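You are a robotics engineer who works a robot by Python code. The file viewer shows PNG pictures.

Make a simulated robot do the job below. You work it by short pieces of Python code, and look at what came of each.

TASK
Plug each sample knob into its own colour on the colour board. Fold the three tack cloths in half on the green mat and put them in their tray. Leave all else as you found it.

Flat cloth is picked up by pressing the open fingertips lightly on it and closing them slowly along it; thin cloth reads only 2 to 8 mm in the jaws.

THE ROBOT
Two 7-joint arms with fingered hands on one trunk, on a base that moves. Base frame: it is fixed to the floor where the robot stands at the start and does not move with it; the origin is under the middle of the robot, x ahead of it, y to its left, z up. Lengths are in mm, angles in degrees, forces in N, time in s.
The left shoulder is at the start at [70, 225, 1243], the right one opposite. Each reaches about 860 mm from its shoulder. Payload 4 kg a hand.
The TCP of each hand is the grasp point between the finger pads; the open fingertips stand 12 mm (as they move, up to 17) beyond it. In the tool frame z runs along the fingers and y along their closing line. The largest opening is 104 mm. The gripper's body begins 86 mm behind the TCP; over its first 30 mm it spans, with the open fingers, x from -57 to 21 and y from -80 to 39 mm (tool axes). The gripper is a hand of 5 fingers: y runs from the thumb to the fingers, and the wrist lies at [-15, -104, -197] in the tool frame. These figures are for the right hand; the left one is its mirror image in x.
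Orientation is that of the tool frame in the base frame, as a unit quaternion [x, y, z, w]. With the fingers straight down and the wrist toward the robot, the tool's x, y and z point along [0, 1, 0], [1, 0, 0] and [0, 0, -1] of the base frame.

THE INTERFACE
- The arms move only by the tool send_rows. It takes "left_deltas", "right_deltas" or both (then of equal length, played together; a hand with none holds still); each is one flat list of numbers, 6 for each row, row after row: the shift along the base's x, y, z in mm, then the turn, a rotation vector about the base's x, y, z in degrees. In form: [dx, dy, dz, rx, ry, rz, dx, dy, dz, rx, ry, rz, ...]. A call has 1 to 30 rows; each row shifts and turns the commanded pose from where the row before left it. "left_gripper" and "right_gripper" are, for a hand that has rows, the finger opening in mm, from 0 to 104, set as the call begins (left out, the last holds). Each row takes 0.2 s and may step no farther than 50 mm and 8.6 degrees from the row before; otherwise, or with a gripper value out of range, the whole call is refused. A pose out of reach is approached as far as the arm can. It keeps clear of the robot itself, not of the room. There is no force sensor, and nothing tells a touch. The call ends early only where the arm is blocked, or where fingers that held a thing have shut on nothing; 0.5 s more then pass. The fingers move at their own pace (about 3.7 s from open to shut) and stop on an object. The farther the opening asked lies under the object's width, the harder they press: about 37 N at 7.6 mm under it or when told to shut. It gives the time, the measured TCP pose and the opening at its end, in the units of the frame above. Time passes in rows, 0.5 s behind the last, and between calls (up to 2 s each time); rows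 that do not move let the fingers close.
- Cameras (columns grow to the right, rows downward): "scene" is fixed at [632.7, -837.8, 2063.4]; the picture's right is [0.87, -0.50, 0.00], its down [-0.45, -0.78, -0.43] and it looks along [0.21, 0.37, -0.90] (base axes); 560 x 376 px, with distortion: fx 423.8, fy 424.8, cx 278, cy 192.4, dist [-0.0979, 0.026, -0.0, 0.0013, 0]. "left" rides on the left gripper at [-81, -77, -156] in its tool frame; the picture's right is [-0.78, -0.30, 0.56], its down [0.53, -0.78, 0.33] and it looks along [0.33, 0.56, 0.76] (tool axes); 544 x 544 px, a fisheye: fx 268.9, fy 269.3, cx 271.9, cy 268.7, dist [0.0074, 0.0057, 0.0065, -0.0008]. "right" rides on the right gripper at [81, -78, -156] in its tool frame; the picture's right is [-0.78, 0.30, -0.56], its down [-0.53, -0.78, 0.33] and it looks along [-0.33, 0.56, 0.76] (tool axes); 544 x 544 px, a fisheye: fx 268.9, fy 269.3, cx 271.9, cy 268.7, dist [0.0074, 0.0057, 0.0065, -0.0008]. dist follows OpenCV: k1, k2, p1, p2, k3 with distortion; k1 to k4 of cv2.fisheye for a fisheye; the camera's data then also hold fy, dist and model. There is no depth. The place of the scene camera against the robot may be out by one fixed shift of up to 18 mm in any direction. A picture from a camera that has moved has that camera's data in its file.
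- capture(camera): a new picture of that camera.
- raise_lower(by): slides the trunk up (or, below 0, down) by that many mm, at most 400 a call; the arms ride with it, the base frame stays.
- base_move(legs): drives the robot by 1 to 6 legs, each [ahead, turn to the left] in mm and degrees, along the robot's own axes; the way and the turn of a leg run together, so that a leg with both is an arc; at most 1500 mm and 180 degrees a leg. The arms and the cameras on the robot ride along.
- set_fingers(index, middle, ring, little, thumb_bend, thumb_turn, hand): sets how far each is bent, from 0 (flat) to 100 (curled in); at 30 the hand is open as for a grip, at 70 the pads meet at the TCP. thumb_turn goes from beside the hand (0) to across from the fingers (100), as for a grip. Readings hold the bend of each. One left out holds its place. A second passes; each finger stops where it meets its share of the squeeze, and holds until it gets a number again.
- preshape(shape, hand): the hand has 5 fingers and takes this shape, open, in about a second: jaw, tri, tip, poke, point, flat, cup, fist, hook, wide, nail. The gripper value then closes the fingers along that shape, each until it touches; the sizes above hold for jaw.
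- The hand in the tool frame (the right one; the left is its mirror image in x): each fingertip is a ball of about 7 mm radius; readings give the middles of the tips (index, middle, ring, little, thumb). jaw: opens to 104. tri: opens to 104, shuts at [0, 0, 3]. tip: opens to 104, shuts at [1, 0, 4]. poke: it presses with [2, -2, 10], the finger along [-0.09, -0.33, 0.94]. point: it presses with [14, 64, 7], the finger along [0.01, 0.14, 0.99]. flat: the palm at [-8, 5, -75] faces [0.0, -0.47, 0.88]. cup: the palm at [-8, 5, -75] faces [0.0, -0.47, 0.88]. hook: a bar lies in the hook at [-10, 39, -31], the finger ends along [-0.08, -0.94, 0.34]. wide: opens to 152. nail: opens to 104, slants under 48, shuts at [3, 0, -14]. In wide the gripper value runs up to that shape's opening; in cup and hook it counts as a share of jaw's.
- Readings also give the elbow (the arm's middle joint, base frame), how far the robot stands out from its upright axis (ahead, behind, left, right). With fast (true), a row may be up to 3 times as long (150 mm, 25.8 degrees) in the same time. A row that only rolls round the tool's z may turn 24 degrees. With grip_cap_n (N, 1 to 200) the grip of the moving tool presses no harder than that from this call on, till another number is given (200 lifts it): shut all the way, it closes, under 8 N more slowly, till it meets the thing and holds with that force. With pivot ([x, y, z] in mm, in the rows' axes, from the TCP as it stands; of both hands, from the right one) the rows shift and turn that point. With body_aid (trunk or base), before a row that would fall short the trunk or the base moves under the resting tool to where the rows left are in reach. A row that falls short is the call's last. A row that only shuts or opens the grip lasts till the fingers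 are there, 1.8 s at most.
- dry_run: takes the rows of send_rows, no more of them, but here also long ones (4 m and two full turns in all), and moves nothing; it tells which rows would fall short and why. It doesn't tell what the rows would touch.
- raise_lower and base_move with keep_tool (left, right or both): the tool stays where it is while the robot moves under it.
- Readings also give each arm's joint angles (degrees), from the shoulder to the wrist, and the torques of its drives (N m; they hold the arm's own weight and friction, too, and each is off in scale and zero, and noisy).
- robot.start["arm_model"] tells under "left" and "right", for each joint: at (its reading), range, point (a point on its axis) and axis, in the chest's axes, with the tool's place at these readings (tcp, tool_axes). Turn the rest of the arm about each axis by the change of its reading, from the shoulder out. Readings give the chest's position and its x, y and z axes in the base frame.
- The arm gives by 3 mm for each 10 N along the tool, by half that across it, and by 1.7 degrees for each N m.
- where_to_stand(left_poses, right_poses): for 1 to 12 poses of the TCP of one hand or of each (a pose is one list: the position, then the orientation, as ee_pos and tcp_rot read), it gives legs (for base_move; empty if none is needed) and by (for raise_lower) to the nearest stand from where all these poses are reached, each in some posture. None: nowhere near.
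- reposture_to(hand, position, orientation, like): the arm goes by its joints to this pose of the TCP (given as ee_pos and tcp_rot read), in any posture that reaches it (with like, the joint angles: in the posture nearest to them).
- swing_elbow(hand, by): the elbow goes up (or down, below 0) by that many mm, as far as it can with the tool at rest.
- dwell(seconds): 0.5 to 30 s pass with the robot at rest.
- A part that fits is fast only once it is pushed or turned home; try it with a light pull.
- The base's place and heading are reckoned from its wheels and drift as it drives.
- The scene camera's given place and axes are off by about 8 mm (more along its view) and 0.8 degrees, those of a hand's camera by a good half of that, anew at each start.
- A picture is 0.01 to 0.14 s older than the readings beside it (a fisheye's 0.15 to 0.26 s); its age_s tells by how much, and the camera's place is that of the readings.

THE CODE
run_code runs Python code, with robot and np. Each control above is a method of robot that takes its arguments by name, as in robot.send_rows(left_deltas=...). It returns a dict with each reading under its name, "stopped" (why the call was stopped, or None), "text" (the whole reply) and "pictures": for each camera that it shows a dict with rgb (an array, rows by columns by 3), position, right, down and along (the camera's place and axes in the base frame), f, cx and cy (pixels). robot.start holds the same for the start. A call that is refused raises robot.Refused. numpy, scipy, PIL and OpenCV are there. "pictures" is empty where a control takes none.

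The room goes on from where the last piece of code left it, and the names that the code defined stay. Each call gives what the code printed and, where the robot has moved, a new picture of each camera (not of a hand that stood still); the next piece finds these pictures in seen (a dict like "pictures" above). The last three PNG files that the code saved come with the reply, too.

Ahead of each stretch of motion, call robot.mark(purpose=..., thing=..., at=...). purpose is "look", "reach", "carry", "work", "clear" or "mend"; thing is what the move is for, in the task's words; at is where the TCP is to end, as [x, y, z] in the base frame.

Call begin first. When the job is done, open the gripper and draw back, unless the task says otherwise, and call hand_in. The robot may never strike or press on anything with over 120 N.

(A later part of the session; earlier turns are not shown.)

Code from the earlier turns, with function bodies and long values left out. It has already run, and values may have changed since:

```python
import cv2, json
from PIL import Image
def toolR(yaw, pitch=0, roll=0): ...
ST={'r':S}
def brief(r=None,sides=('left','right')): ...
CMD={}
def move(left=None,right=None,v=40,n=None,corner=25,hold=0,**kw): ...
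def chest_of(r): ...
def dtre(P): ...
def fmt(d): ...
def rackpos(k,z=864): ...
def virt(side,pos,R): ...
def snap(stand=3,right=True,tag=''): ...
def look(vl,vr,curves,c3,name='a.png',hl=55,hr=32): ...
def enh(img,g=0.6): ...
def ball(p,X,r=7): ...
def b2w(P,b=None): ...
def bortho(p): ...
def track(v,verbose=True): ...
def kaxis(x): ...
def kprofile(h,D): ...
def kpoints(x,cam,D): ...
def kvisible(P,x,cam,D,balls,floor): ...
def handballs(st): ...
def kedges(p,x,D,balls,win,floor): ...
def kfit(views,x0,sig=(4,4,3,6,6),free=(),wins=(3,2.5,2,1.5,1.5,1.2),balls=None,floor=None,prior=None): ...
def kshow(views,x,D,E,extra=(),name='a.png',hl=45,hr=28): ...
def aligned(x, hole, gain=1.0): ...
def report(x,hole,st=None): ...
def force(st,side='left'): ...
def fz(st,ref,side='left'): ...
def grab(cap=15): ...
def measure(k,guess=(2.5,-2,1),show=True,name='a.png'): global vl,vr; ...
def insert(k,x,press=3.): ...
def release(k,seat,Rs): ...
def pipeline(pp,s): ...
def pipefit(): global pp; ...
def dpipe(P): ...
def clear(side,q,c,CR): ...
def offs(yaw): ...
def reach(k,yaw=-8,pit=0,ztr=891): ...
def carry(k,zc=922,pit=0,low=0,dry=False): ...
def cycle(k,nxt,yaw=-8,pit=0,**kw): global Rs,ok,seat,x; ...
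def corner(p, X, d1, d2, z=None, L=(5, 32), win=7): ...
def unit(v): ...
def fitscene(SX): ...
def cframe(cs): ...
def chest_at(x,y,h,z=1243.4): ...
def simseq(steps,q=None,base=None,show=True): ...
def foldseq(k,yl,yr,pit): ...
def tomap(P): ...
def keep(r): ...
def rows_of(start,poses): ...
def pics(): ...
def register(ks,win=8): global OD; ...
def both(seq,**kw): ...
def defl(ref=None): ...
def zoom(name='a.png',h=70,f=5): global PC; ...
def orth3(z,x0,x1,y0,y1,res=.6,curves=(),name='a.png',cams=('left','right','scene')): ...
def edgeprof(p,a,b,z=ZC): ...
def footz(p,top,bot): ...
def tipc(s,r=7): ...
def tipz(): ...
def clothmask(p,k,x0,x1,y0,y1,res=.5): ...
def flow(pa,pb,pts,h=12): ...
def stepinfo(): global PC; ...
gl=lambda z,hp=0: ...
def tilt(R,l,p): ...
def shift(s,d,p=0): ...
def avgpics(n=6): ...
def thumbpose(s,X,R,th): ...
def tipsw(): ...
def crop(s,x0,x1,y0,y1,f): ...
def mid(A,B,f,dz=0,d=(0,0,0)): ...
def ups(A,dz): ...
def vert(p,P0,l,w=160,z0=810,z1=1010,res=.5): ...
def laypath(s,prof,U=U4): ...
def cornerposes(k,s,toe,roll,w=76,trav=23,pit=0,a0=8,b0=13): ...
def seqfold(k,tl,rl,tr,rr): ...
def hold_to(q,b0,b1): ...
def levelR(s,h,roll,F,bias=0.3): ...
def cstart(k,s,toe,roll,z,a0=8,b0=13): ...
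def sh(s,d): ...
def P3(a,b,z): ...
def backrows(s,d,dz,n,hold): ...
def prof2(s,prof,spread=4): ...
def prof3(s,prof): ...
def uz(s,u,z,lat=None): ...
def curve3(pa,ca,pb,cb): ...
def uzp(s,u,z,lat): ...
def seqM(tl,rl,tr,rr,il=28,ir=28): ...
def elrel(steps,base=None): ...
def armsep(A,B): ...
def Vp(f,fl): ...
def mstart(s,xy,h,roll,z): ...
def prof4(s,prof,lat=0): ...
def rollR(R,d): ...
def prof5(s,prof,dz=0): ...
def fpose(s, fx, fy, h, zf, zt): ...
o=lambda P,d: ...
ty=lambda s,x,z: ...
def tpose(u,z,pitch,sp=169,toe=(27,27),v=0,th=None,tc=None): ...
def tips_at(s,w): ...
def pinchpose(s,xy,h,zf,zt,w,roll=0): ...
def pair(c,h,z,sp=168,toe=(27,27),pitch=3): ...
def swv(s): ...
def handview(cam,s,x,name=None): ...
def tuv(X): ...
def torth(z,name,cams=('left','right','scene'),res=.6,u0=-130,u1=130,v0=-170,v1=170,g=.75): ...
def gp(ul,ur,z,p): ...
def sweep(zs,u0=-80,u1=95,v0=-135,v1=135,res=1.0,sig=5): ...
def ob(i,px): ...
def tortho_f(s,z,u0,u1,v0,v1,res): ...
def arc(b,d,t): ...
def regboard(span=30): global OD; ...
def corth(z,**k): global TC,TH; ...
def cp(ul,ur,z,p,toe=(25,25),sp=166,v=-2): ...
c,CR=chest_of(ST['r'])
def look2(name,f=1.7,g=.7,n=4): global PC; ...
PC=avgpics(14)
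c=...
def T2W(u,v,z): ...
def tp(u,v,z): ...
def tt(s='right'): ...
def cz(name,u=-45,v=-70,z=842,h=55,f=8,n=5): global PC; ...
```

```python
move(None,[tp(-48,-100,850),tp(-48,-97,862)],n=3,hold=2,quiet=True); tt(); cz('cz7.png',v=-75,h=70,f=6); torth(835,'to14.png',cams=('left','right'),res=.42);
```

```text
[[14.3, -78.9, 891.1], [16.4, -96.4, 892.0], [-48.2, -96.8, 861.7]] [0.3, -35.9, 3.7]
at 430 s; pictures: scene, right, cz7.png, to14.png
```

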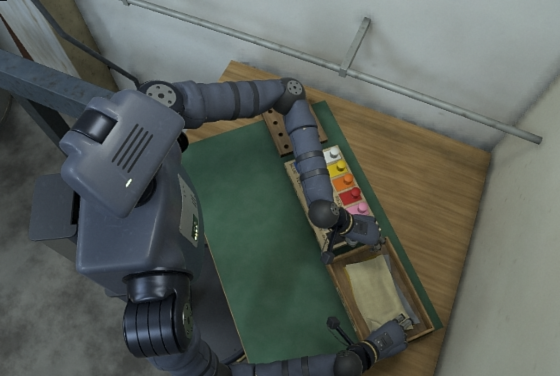

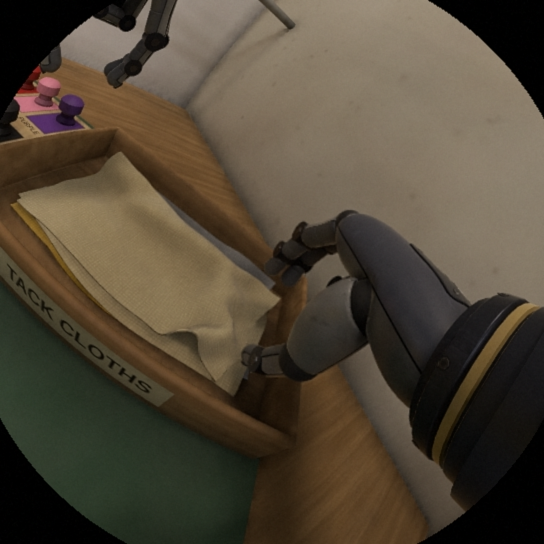

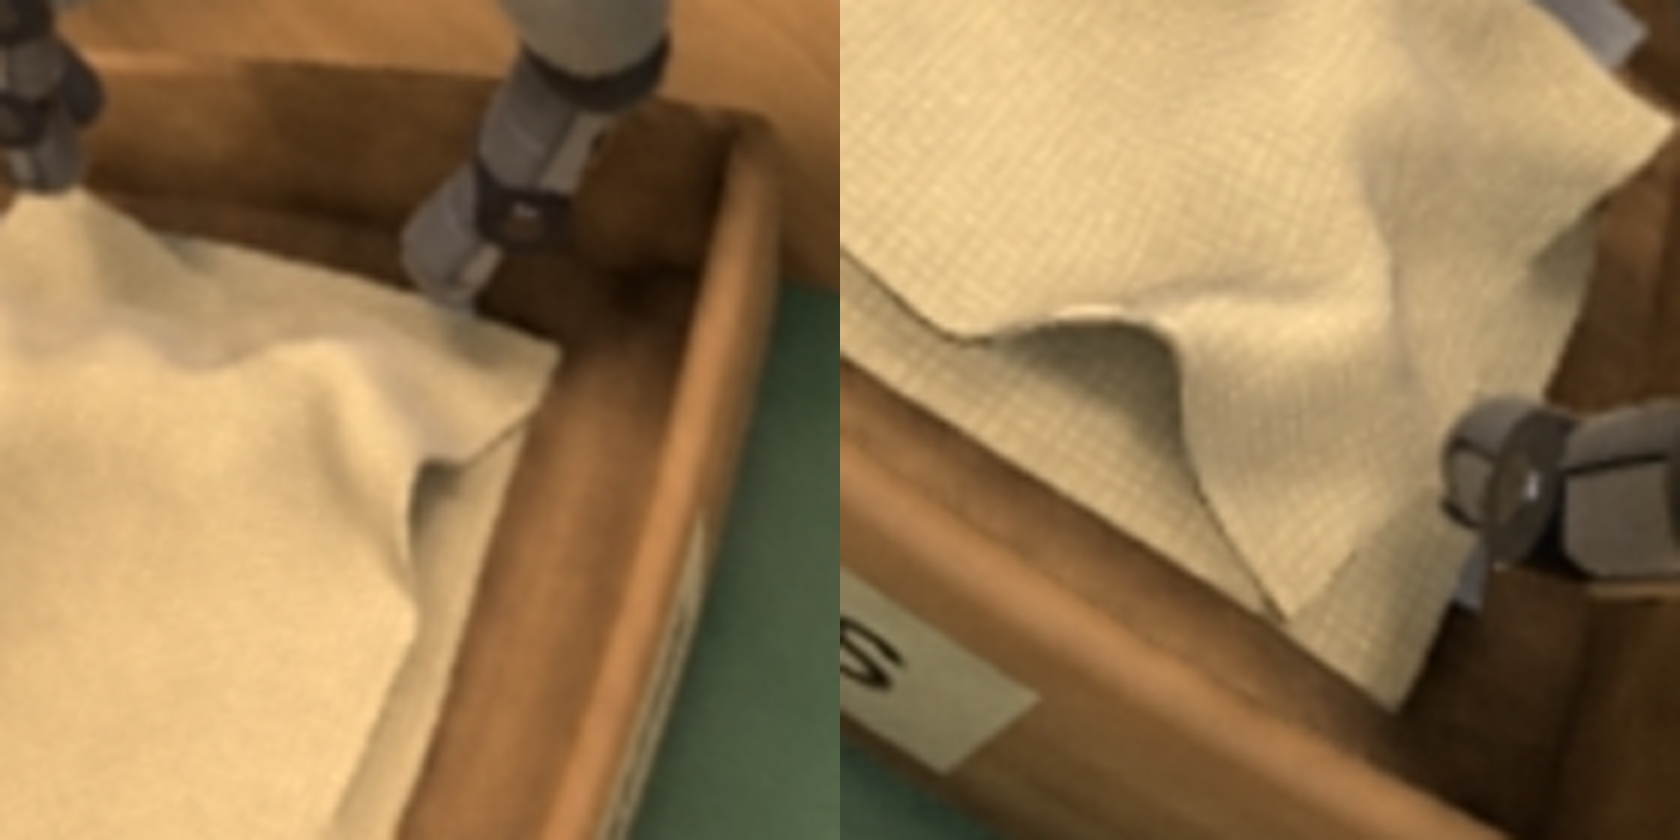

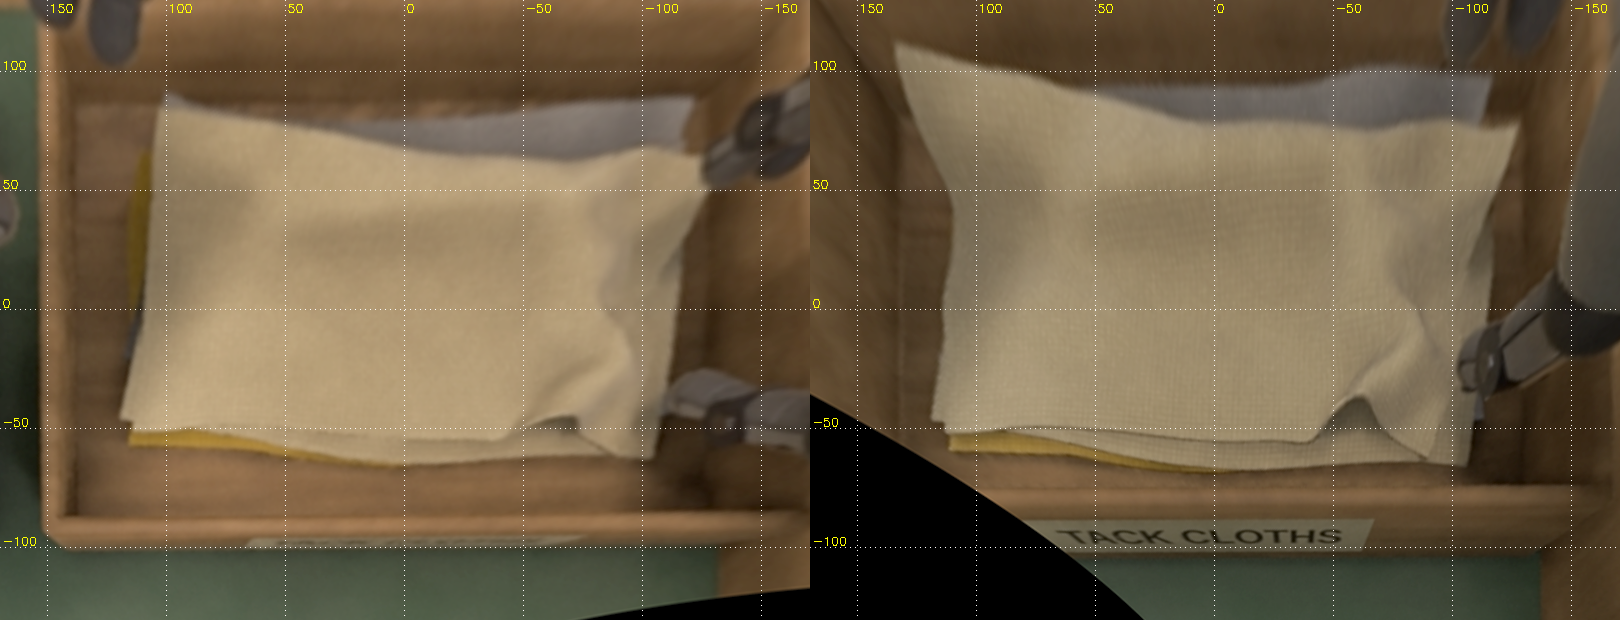

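```python
LF=(np.array([850,-440,1000.]),toolR(-35,12)); RF=(np.array([815,-700,1000.]),toolR(0,16))
robot.mark(purpose='clear',thing='tack cloths and their tray',at=RF[0].tolist())
wl=[mid(CMD['left'],LF,.35,20),LF]; wr=[(CMD['right'][0]+[-5,25,60],CMD['right'][1]),mid(CMD['right'],RF,.6,25,(15,25,0)),RF]
move(wl,wr,n=12,hold=1,lg=100,rg=100); brief(); print(swv('right'))
c,CR=chest_of(ST['r'])
for s in('left','right'): print(s,fmt(clear(s,np.array(ST['r'][s+'_joint angles']),c,CR)))
look2('fin1.png',n=6)
Image.fromarray(cv2.resize(PC['scene']['rgb'],None,fx=2.6,fy=2.6,interpolation=cv2.INTER_CUBIC)).save('fin2.png')
Image.fromarray(cv2.resize(robot.start['pictures']['scene']['rgb'],None,fx=2.6,fy=2.6,interpolation=cv2.INTER_CUBIC)).save('fin3.png')
```

```text
left tre 270 pipe 15 cab 386 wall 197 table 152 lim -10 | el [ 935.5 -103.4 1180.3] sw 83
right tre 579 pipe 474 cab 34 wall 93 table 88 lim -1 | el [ 417.4 -676.1  971.1] sw 9
arms 97
Traceback (most recent call last):
  File "code226", line 4, in <module>
    move(wl,wr,n=12,hold=1,lg=100,rg=100); brief(); print(swv('right'))
    ~~~~^^^^^^^^^^^^^^^^^^^^^^^^^^^^^^^^^
  File "code20", line 43, in move
    return send(pl_,pr_,**kw)
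  File "code24", line 23, in send
    if bad: raise RuntimeError(f'clearance {bad}')
            ^^^^^^^^^^^^^^^^^^^^^^^^^^^^^^^^^^^^^^
RuntimeError: clearance [('left', 'pipe', 15), ('left', 'lim', -10), ('right', 'lim', -1)]
at 430 s; pictures: none, as the robot has not moved
```

```python
for LF,RF in((((np.array([885,-560,985.]),toolR(-35,14))),(np.array([860,-760,985.]),toolR(2,20))),((np.array([900,-580,1010.]),toolR(-35,16)),(np.array([880,-775,1005.]),toolR(2,22)))):
    wl=[mid(CMD['left'],LF,.35,12),LF]; wr=[(CMD['right'][0]+[-5,15,50],CMD['right'][1]),RF]
    move(wl,wr,n=9,hold=1,dry=True); print(tuv(LF[0]),tuv(RF[0]))
```

```text
left tre 301 pipe 61 cab 358 wall 241 table 152 lim 11 | el [ 959.  -215.  1166.1] sw 79
right tre 626 pipe 499 cab 33 wall 92 table 95 lim 11 | el [ 434.8 -723.6  975. ] sw 18
arms 68
[] every row is in reach
[[-128.8  201.5  985. ]] [[-125.7    0.   985. ]]
left tre 307 pipe 66 cab 352 wall 239 table 153 lim 13 | el [ 965.2 -228.4 1180.3] sw 80
right tre 631 pipe 490 cab 33 wall 92 table 96 lim 13 | el [ 457.8 -739.7  976.3] sw 18
arms 67
[] every row is in reach
[[-111.2  183.8 1010. ]] [[-103.8  -12.1 1005. ]]
at 430 s; pictures: scene
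```

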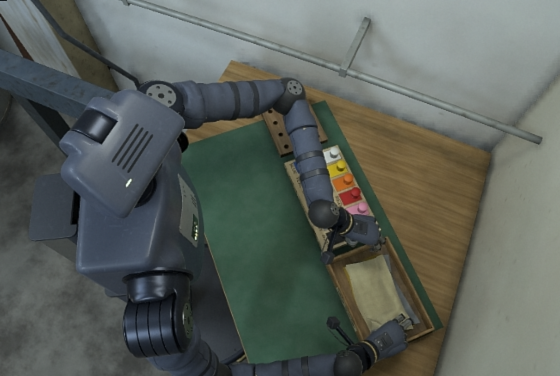

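```python
LF=(np.array([895,-570,1008.]),toolR(-35,16)); RF=(np.array([875,-765,1005.]),toolR(2,22))
robot.mark(purpose='clear',thing='tack cloths and their tray',at=RF[0].tolist())
wl=[mid(CMD['left'],LF,.35,12),LF]; wr=[(CMD['right'][0]+[-5,18,50],CMD['right'][1]),RF]
move(wl,wr,n=9,hold=3,lg=100,rg=100); brief(); print(swv('right'))
c,CR=chest_of(ST['r'])
for s in('left','right'): print(s,fmt(clear(s,np.array(ST['r'][s+'_joint angles']),c,CR)))
look2('fin1.png',n=6)
Image.fromarray(cv2.resize(PC['scene']['rgb'],None,fx=2.6,fy=2.6,interpolation=cv2.INTER_CUBIC)).save('fin2.png')
Image.fromarray(cv2.resize(robot.start['pictures']['scene']['rgb'],None,fx=2.6,fy=2.6,interpolation=cv2.INTER_CUBIC)).save('fin3.png')
```

```text
left tre 305 pipe 62 cab 356 wall 240 table 153 lim 11 | el [ 964.1 -221.3 1178. ] sw 80
right tre 628 pipe 488 cab 33 wall 93 table 95 lim 12 | el [ 453.6 -731.6  974.5] sw 17
arms 66
t 433.0 stopped None base [502.8, -418.8, -22.7] chest [504.9, -417.7, 1293.7]
  left [894.7, -569.2, 1008.7] [0.8786, 0.4574, 0.0631, 0.1219] w 96.5 el [964.0, -221.0, 1178.0] q [68.2, 26.8, -99.0, 133.5, 10.3, -94.5, 93.2]
  right [874.3, -764.9, 1005.8] [0.6816, 0.7063, 0.1361, 0.1339] w 93.6 el [453.0, -733.0, 975.0] q [-3.3, 15.1, 1.0, 132.5, 30.5, -69.8, -10.5]
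17.4
left tre 305 pipe 62 cab 356 wall 246 table 219
right tre 628 pipe 489 cab 62 wall 217 table 95
at 435 s; pictures: scene, right, left, fin1.png, fin2.png, fin3.png
```

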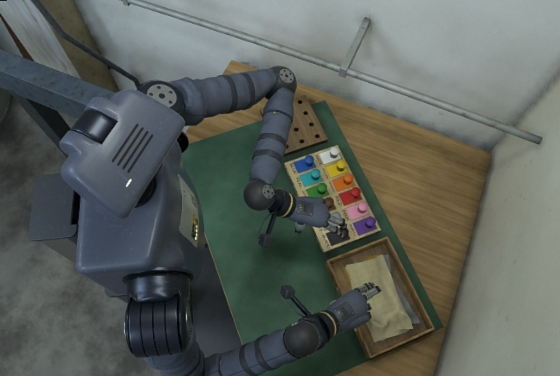

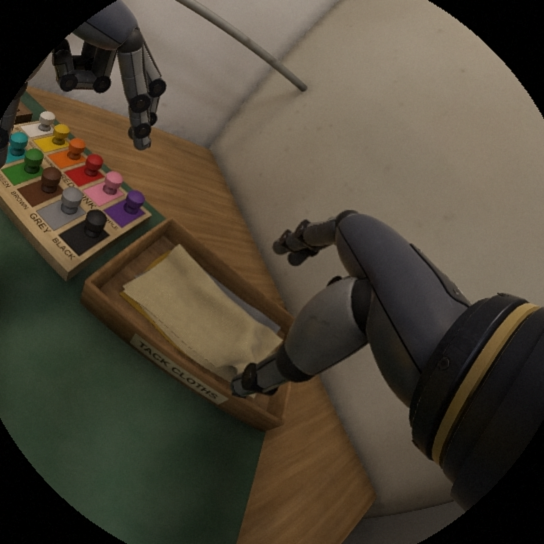

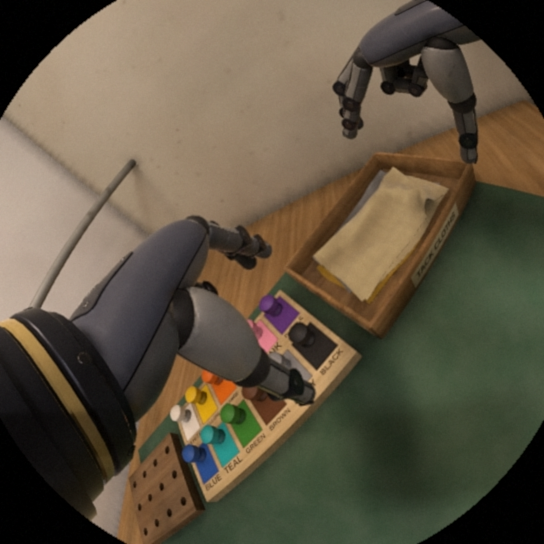

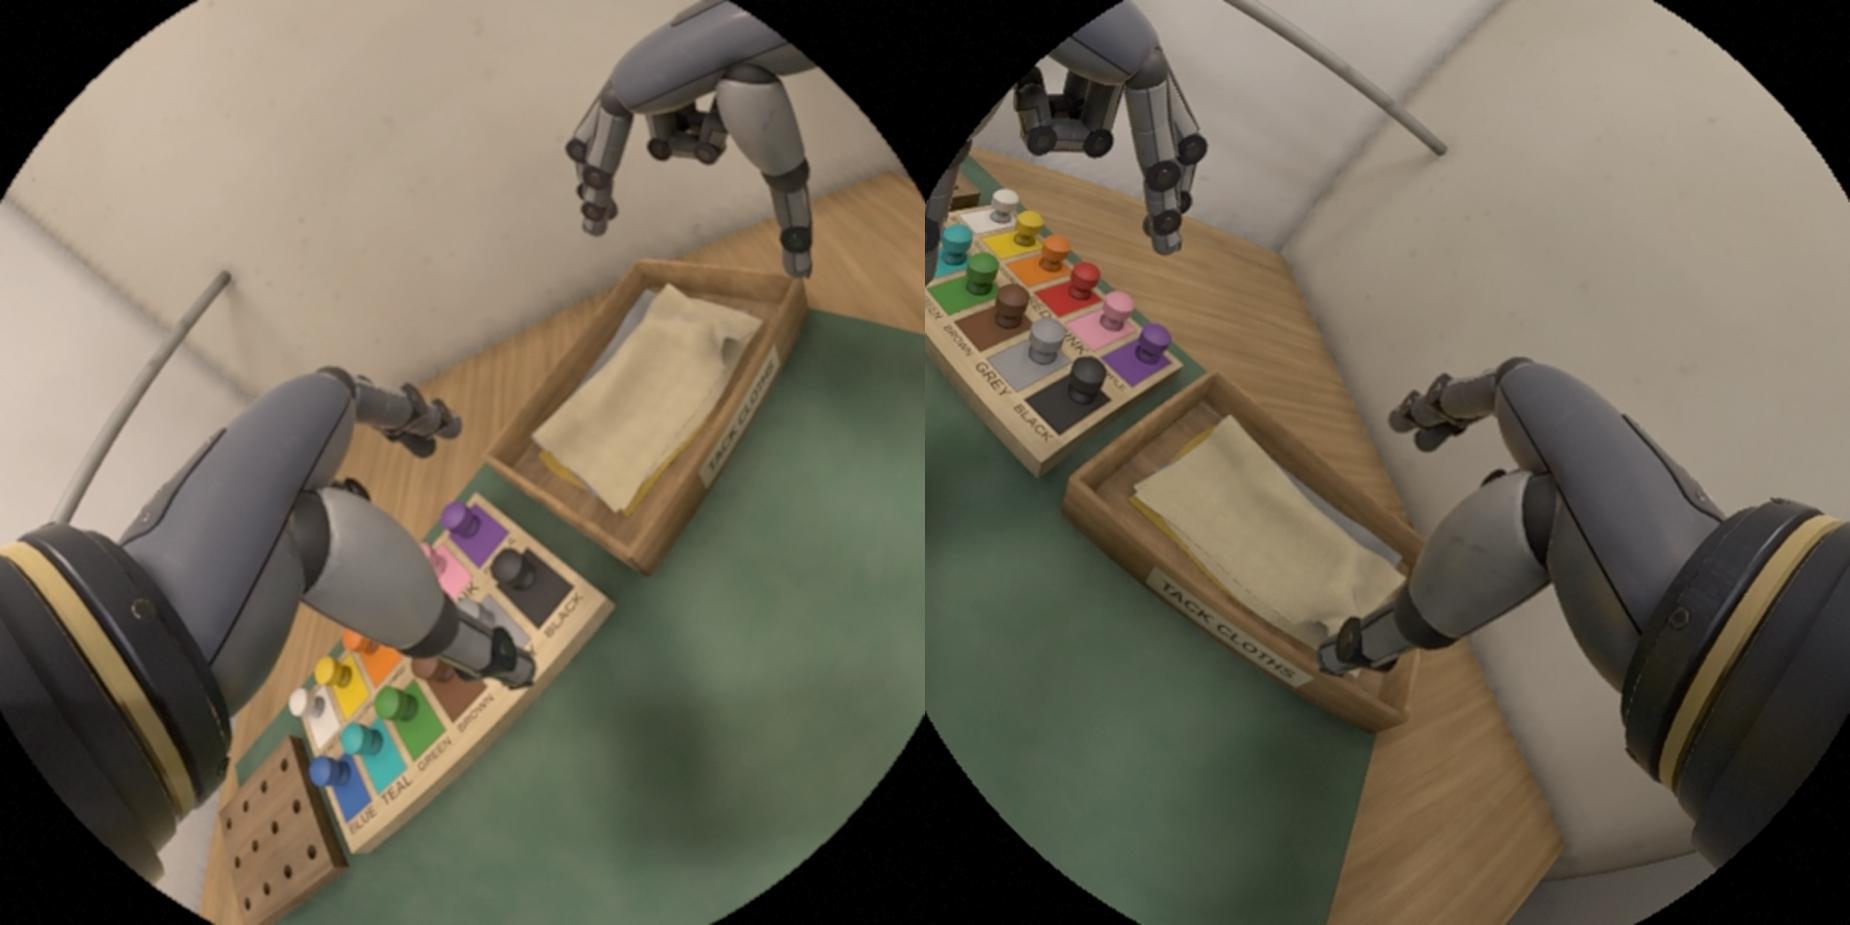

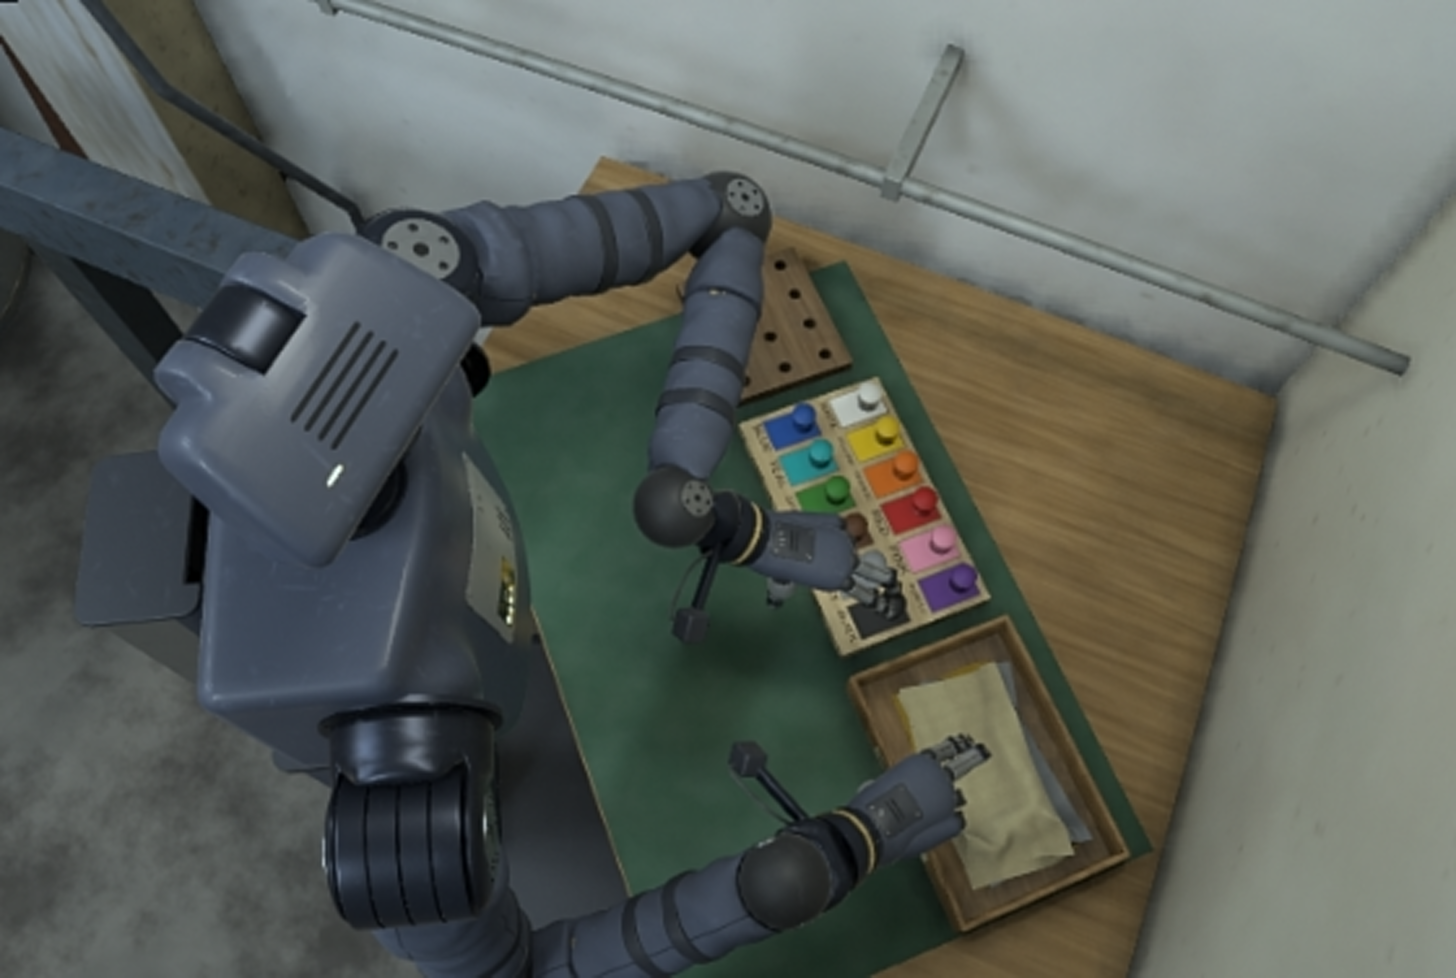

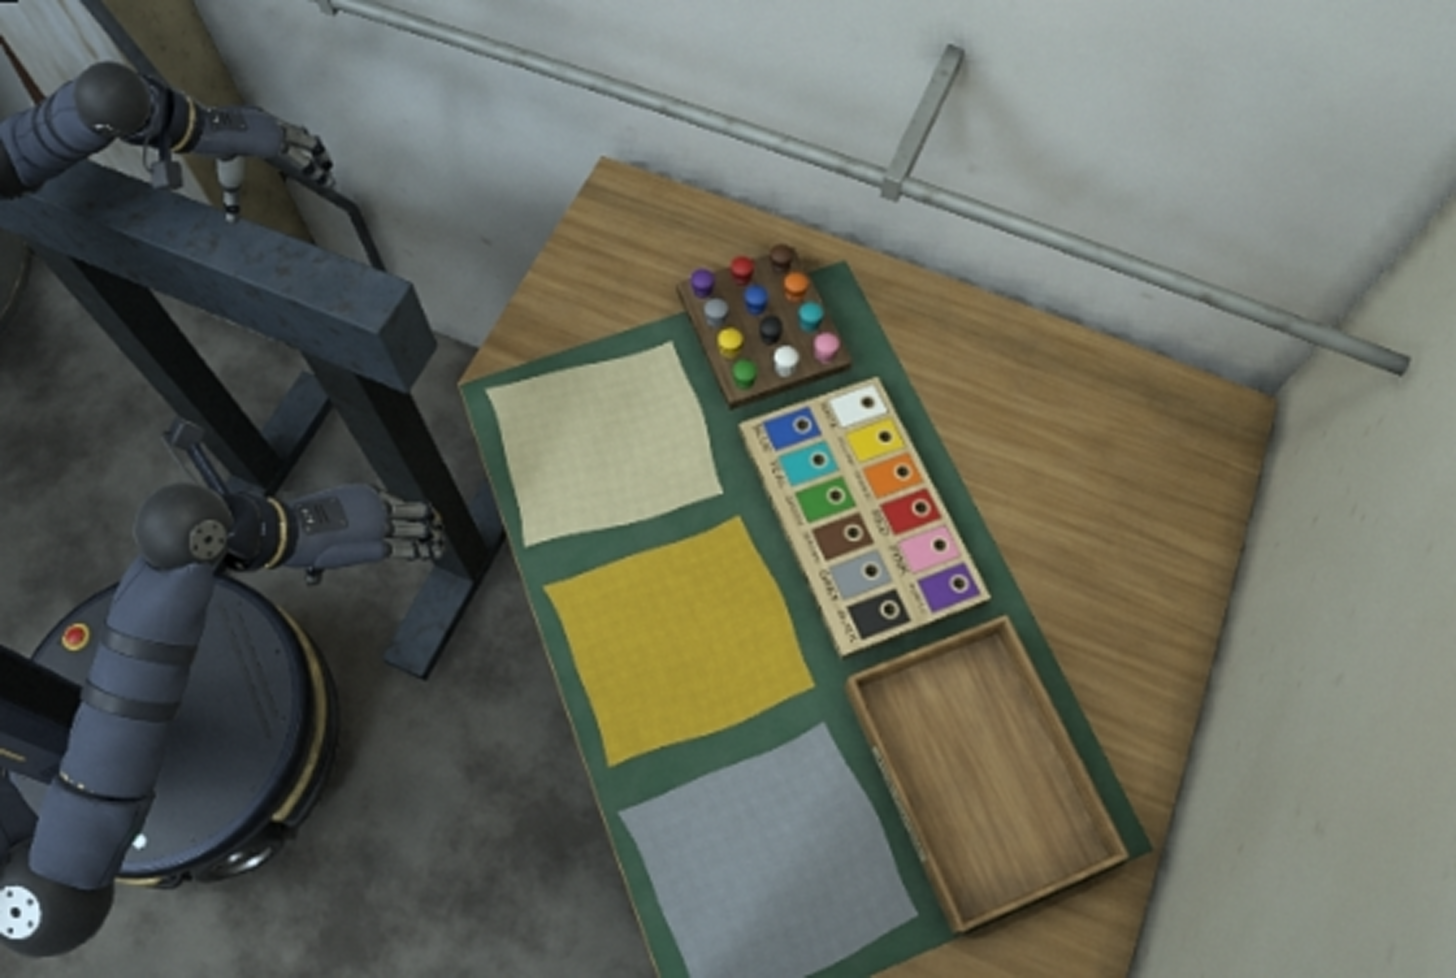

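Request:
hand_in()

```text
Handed in.
```

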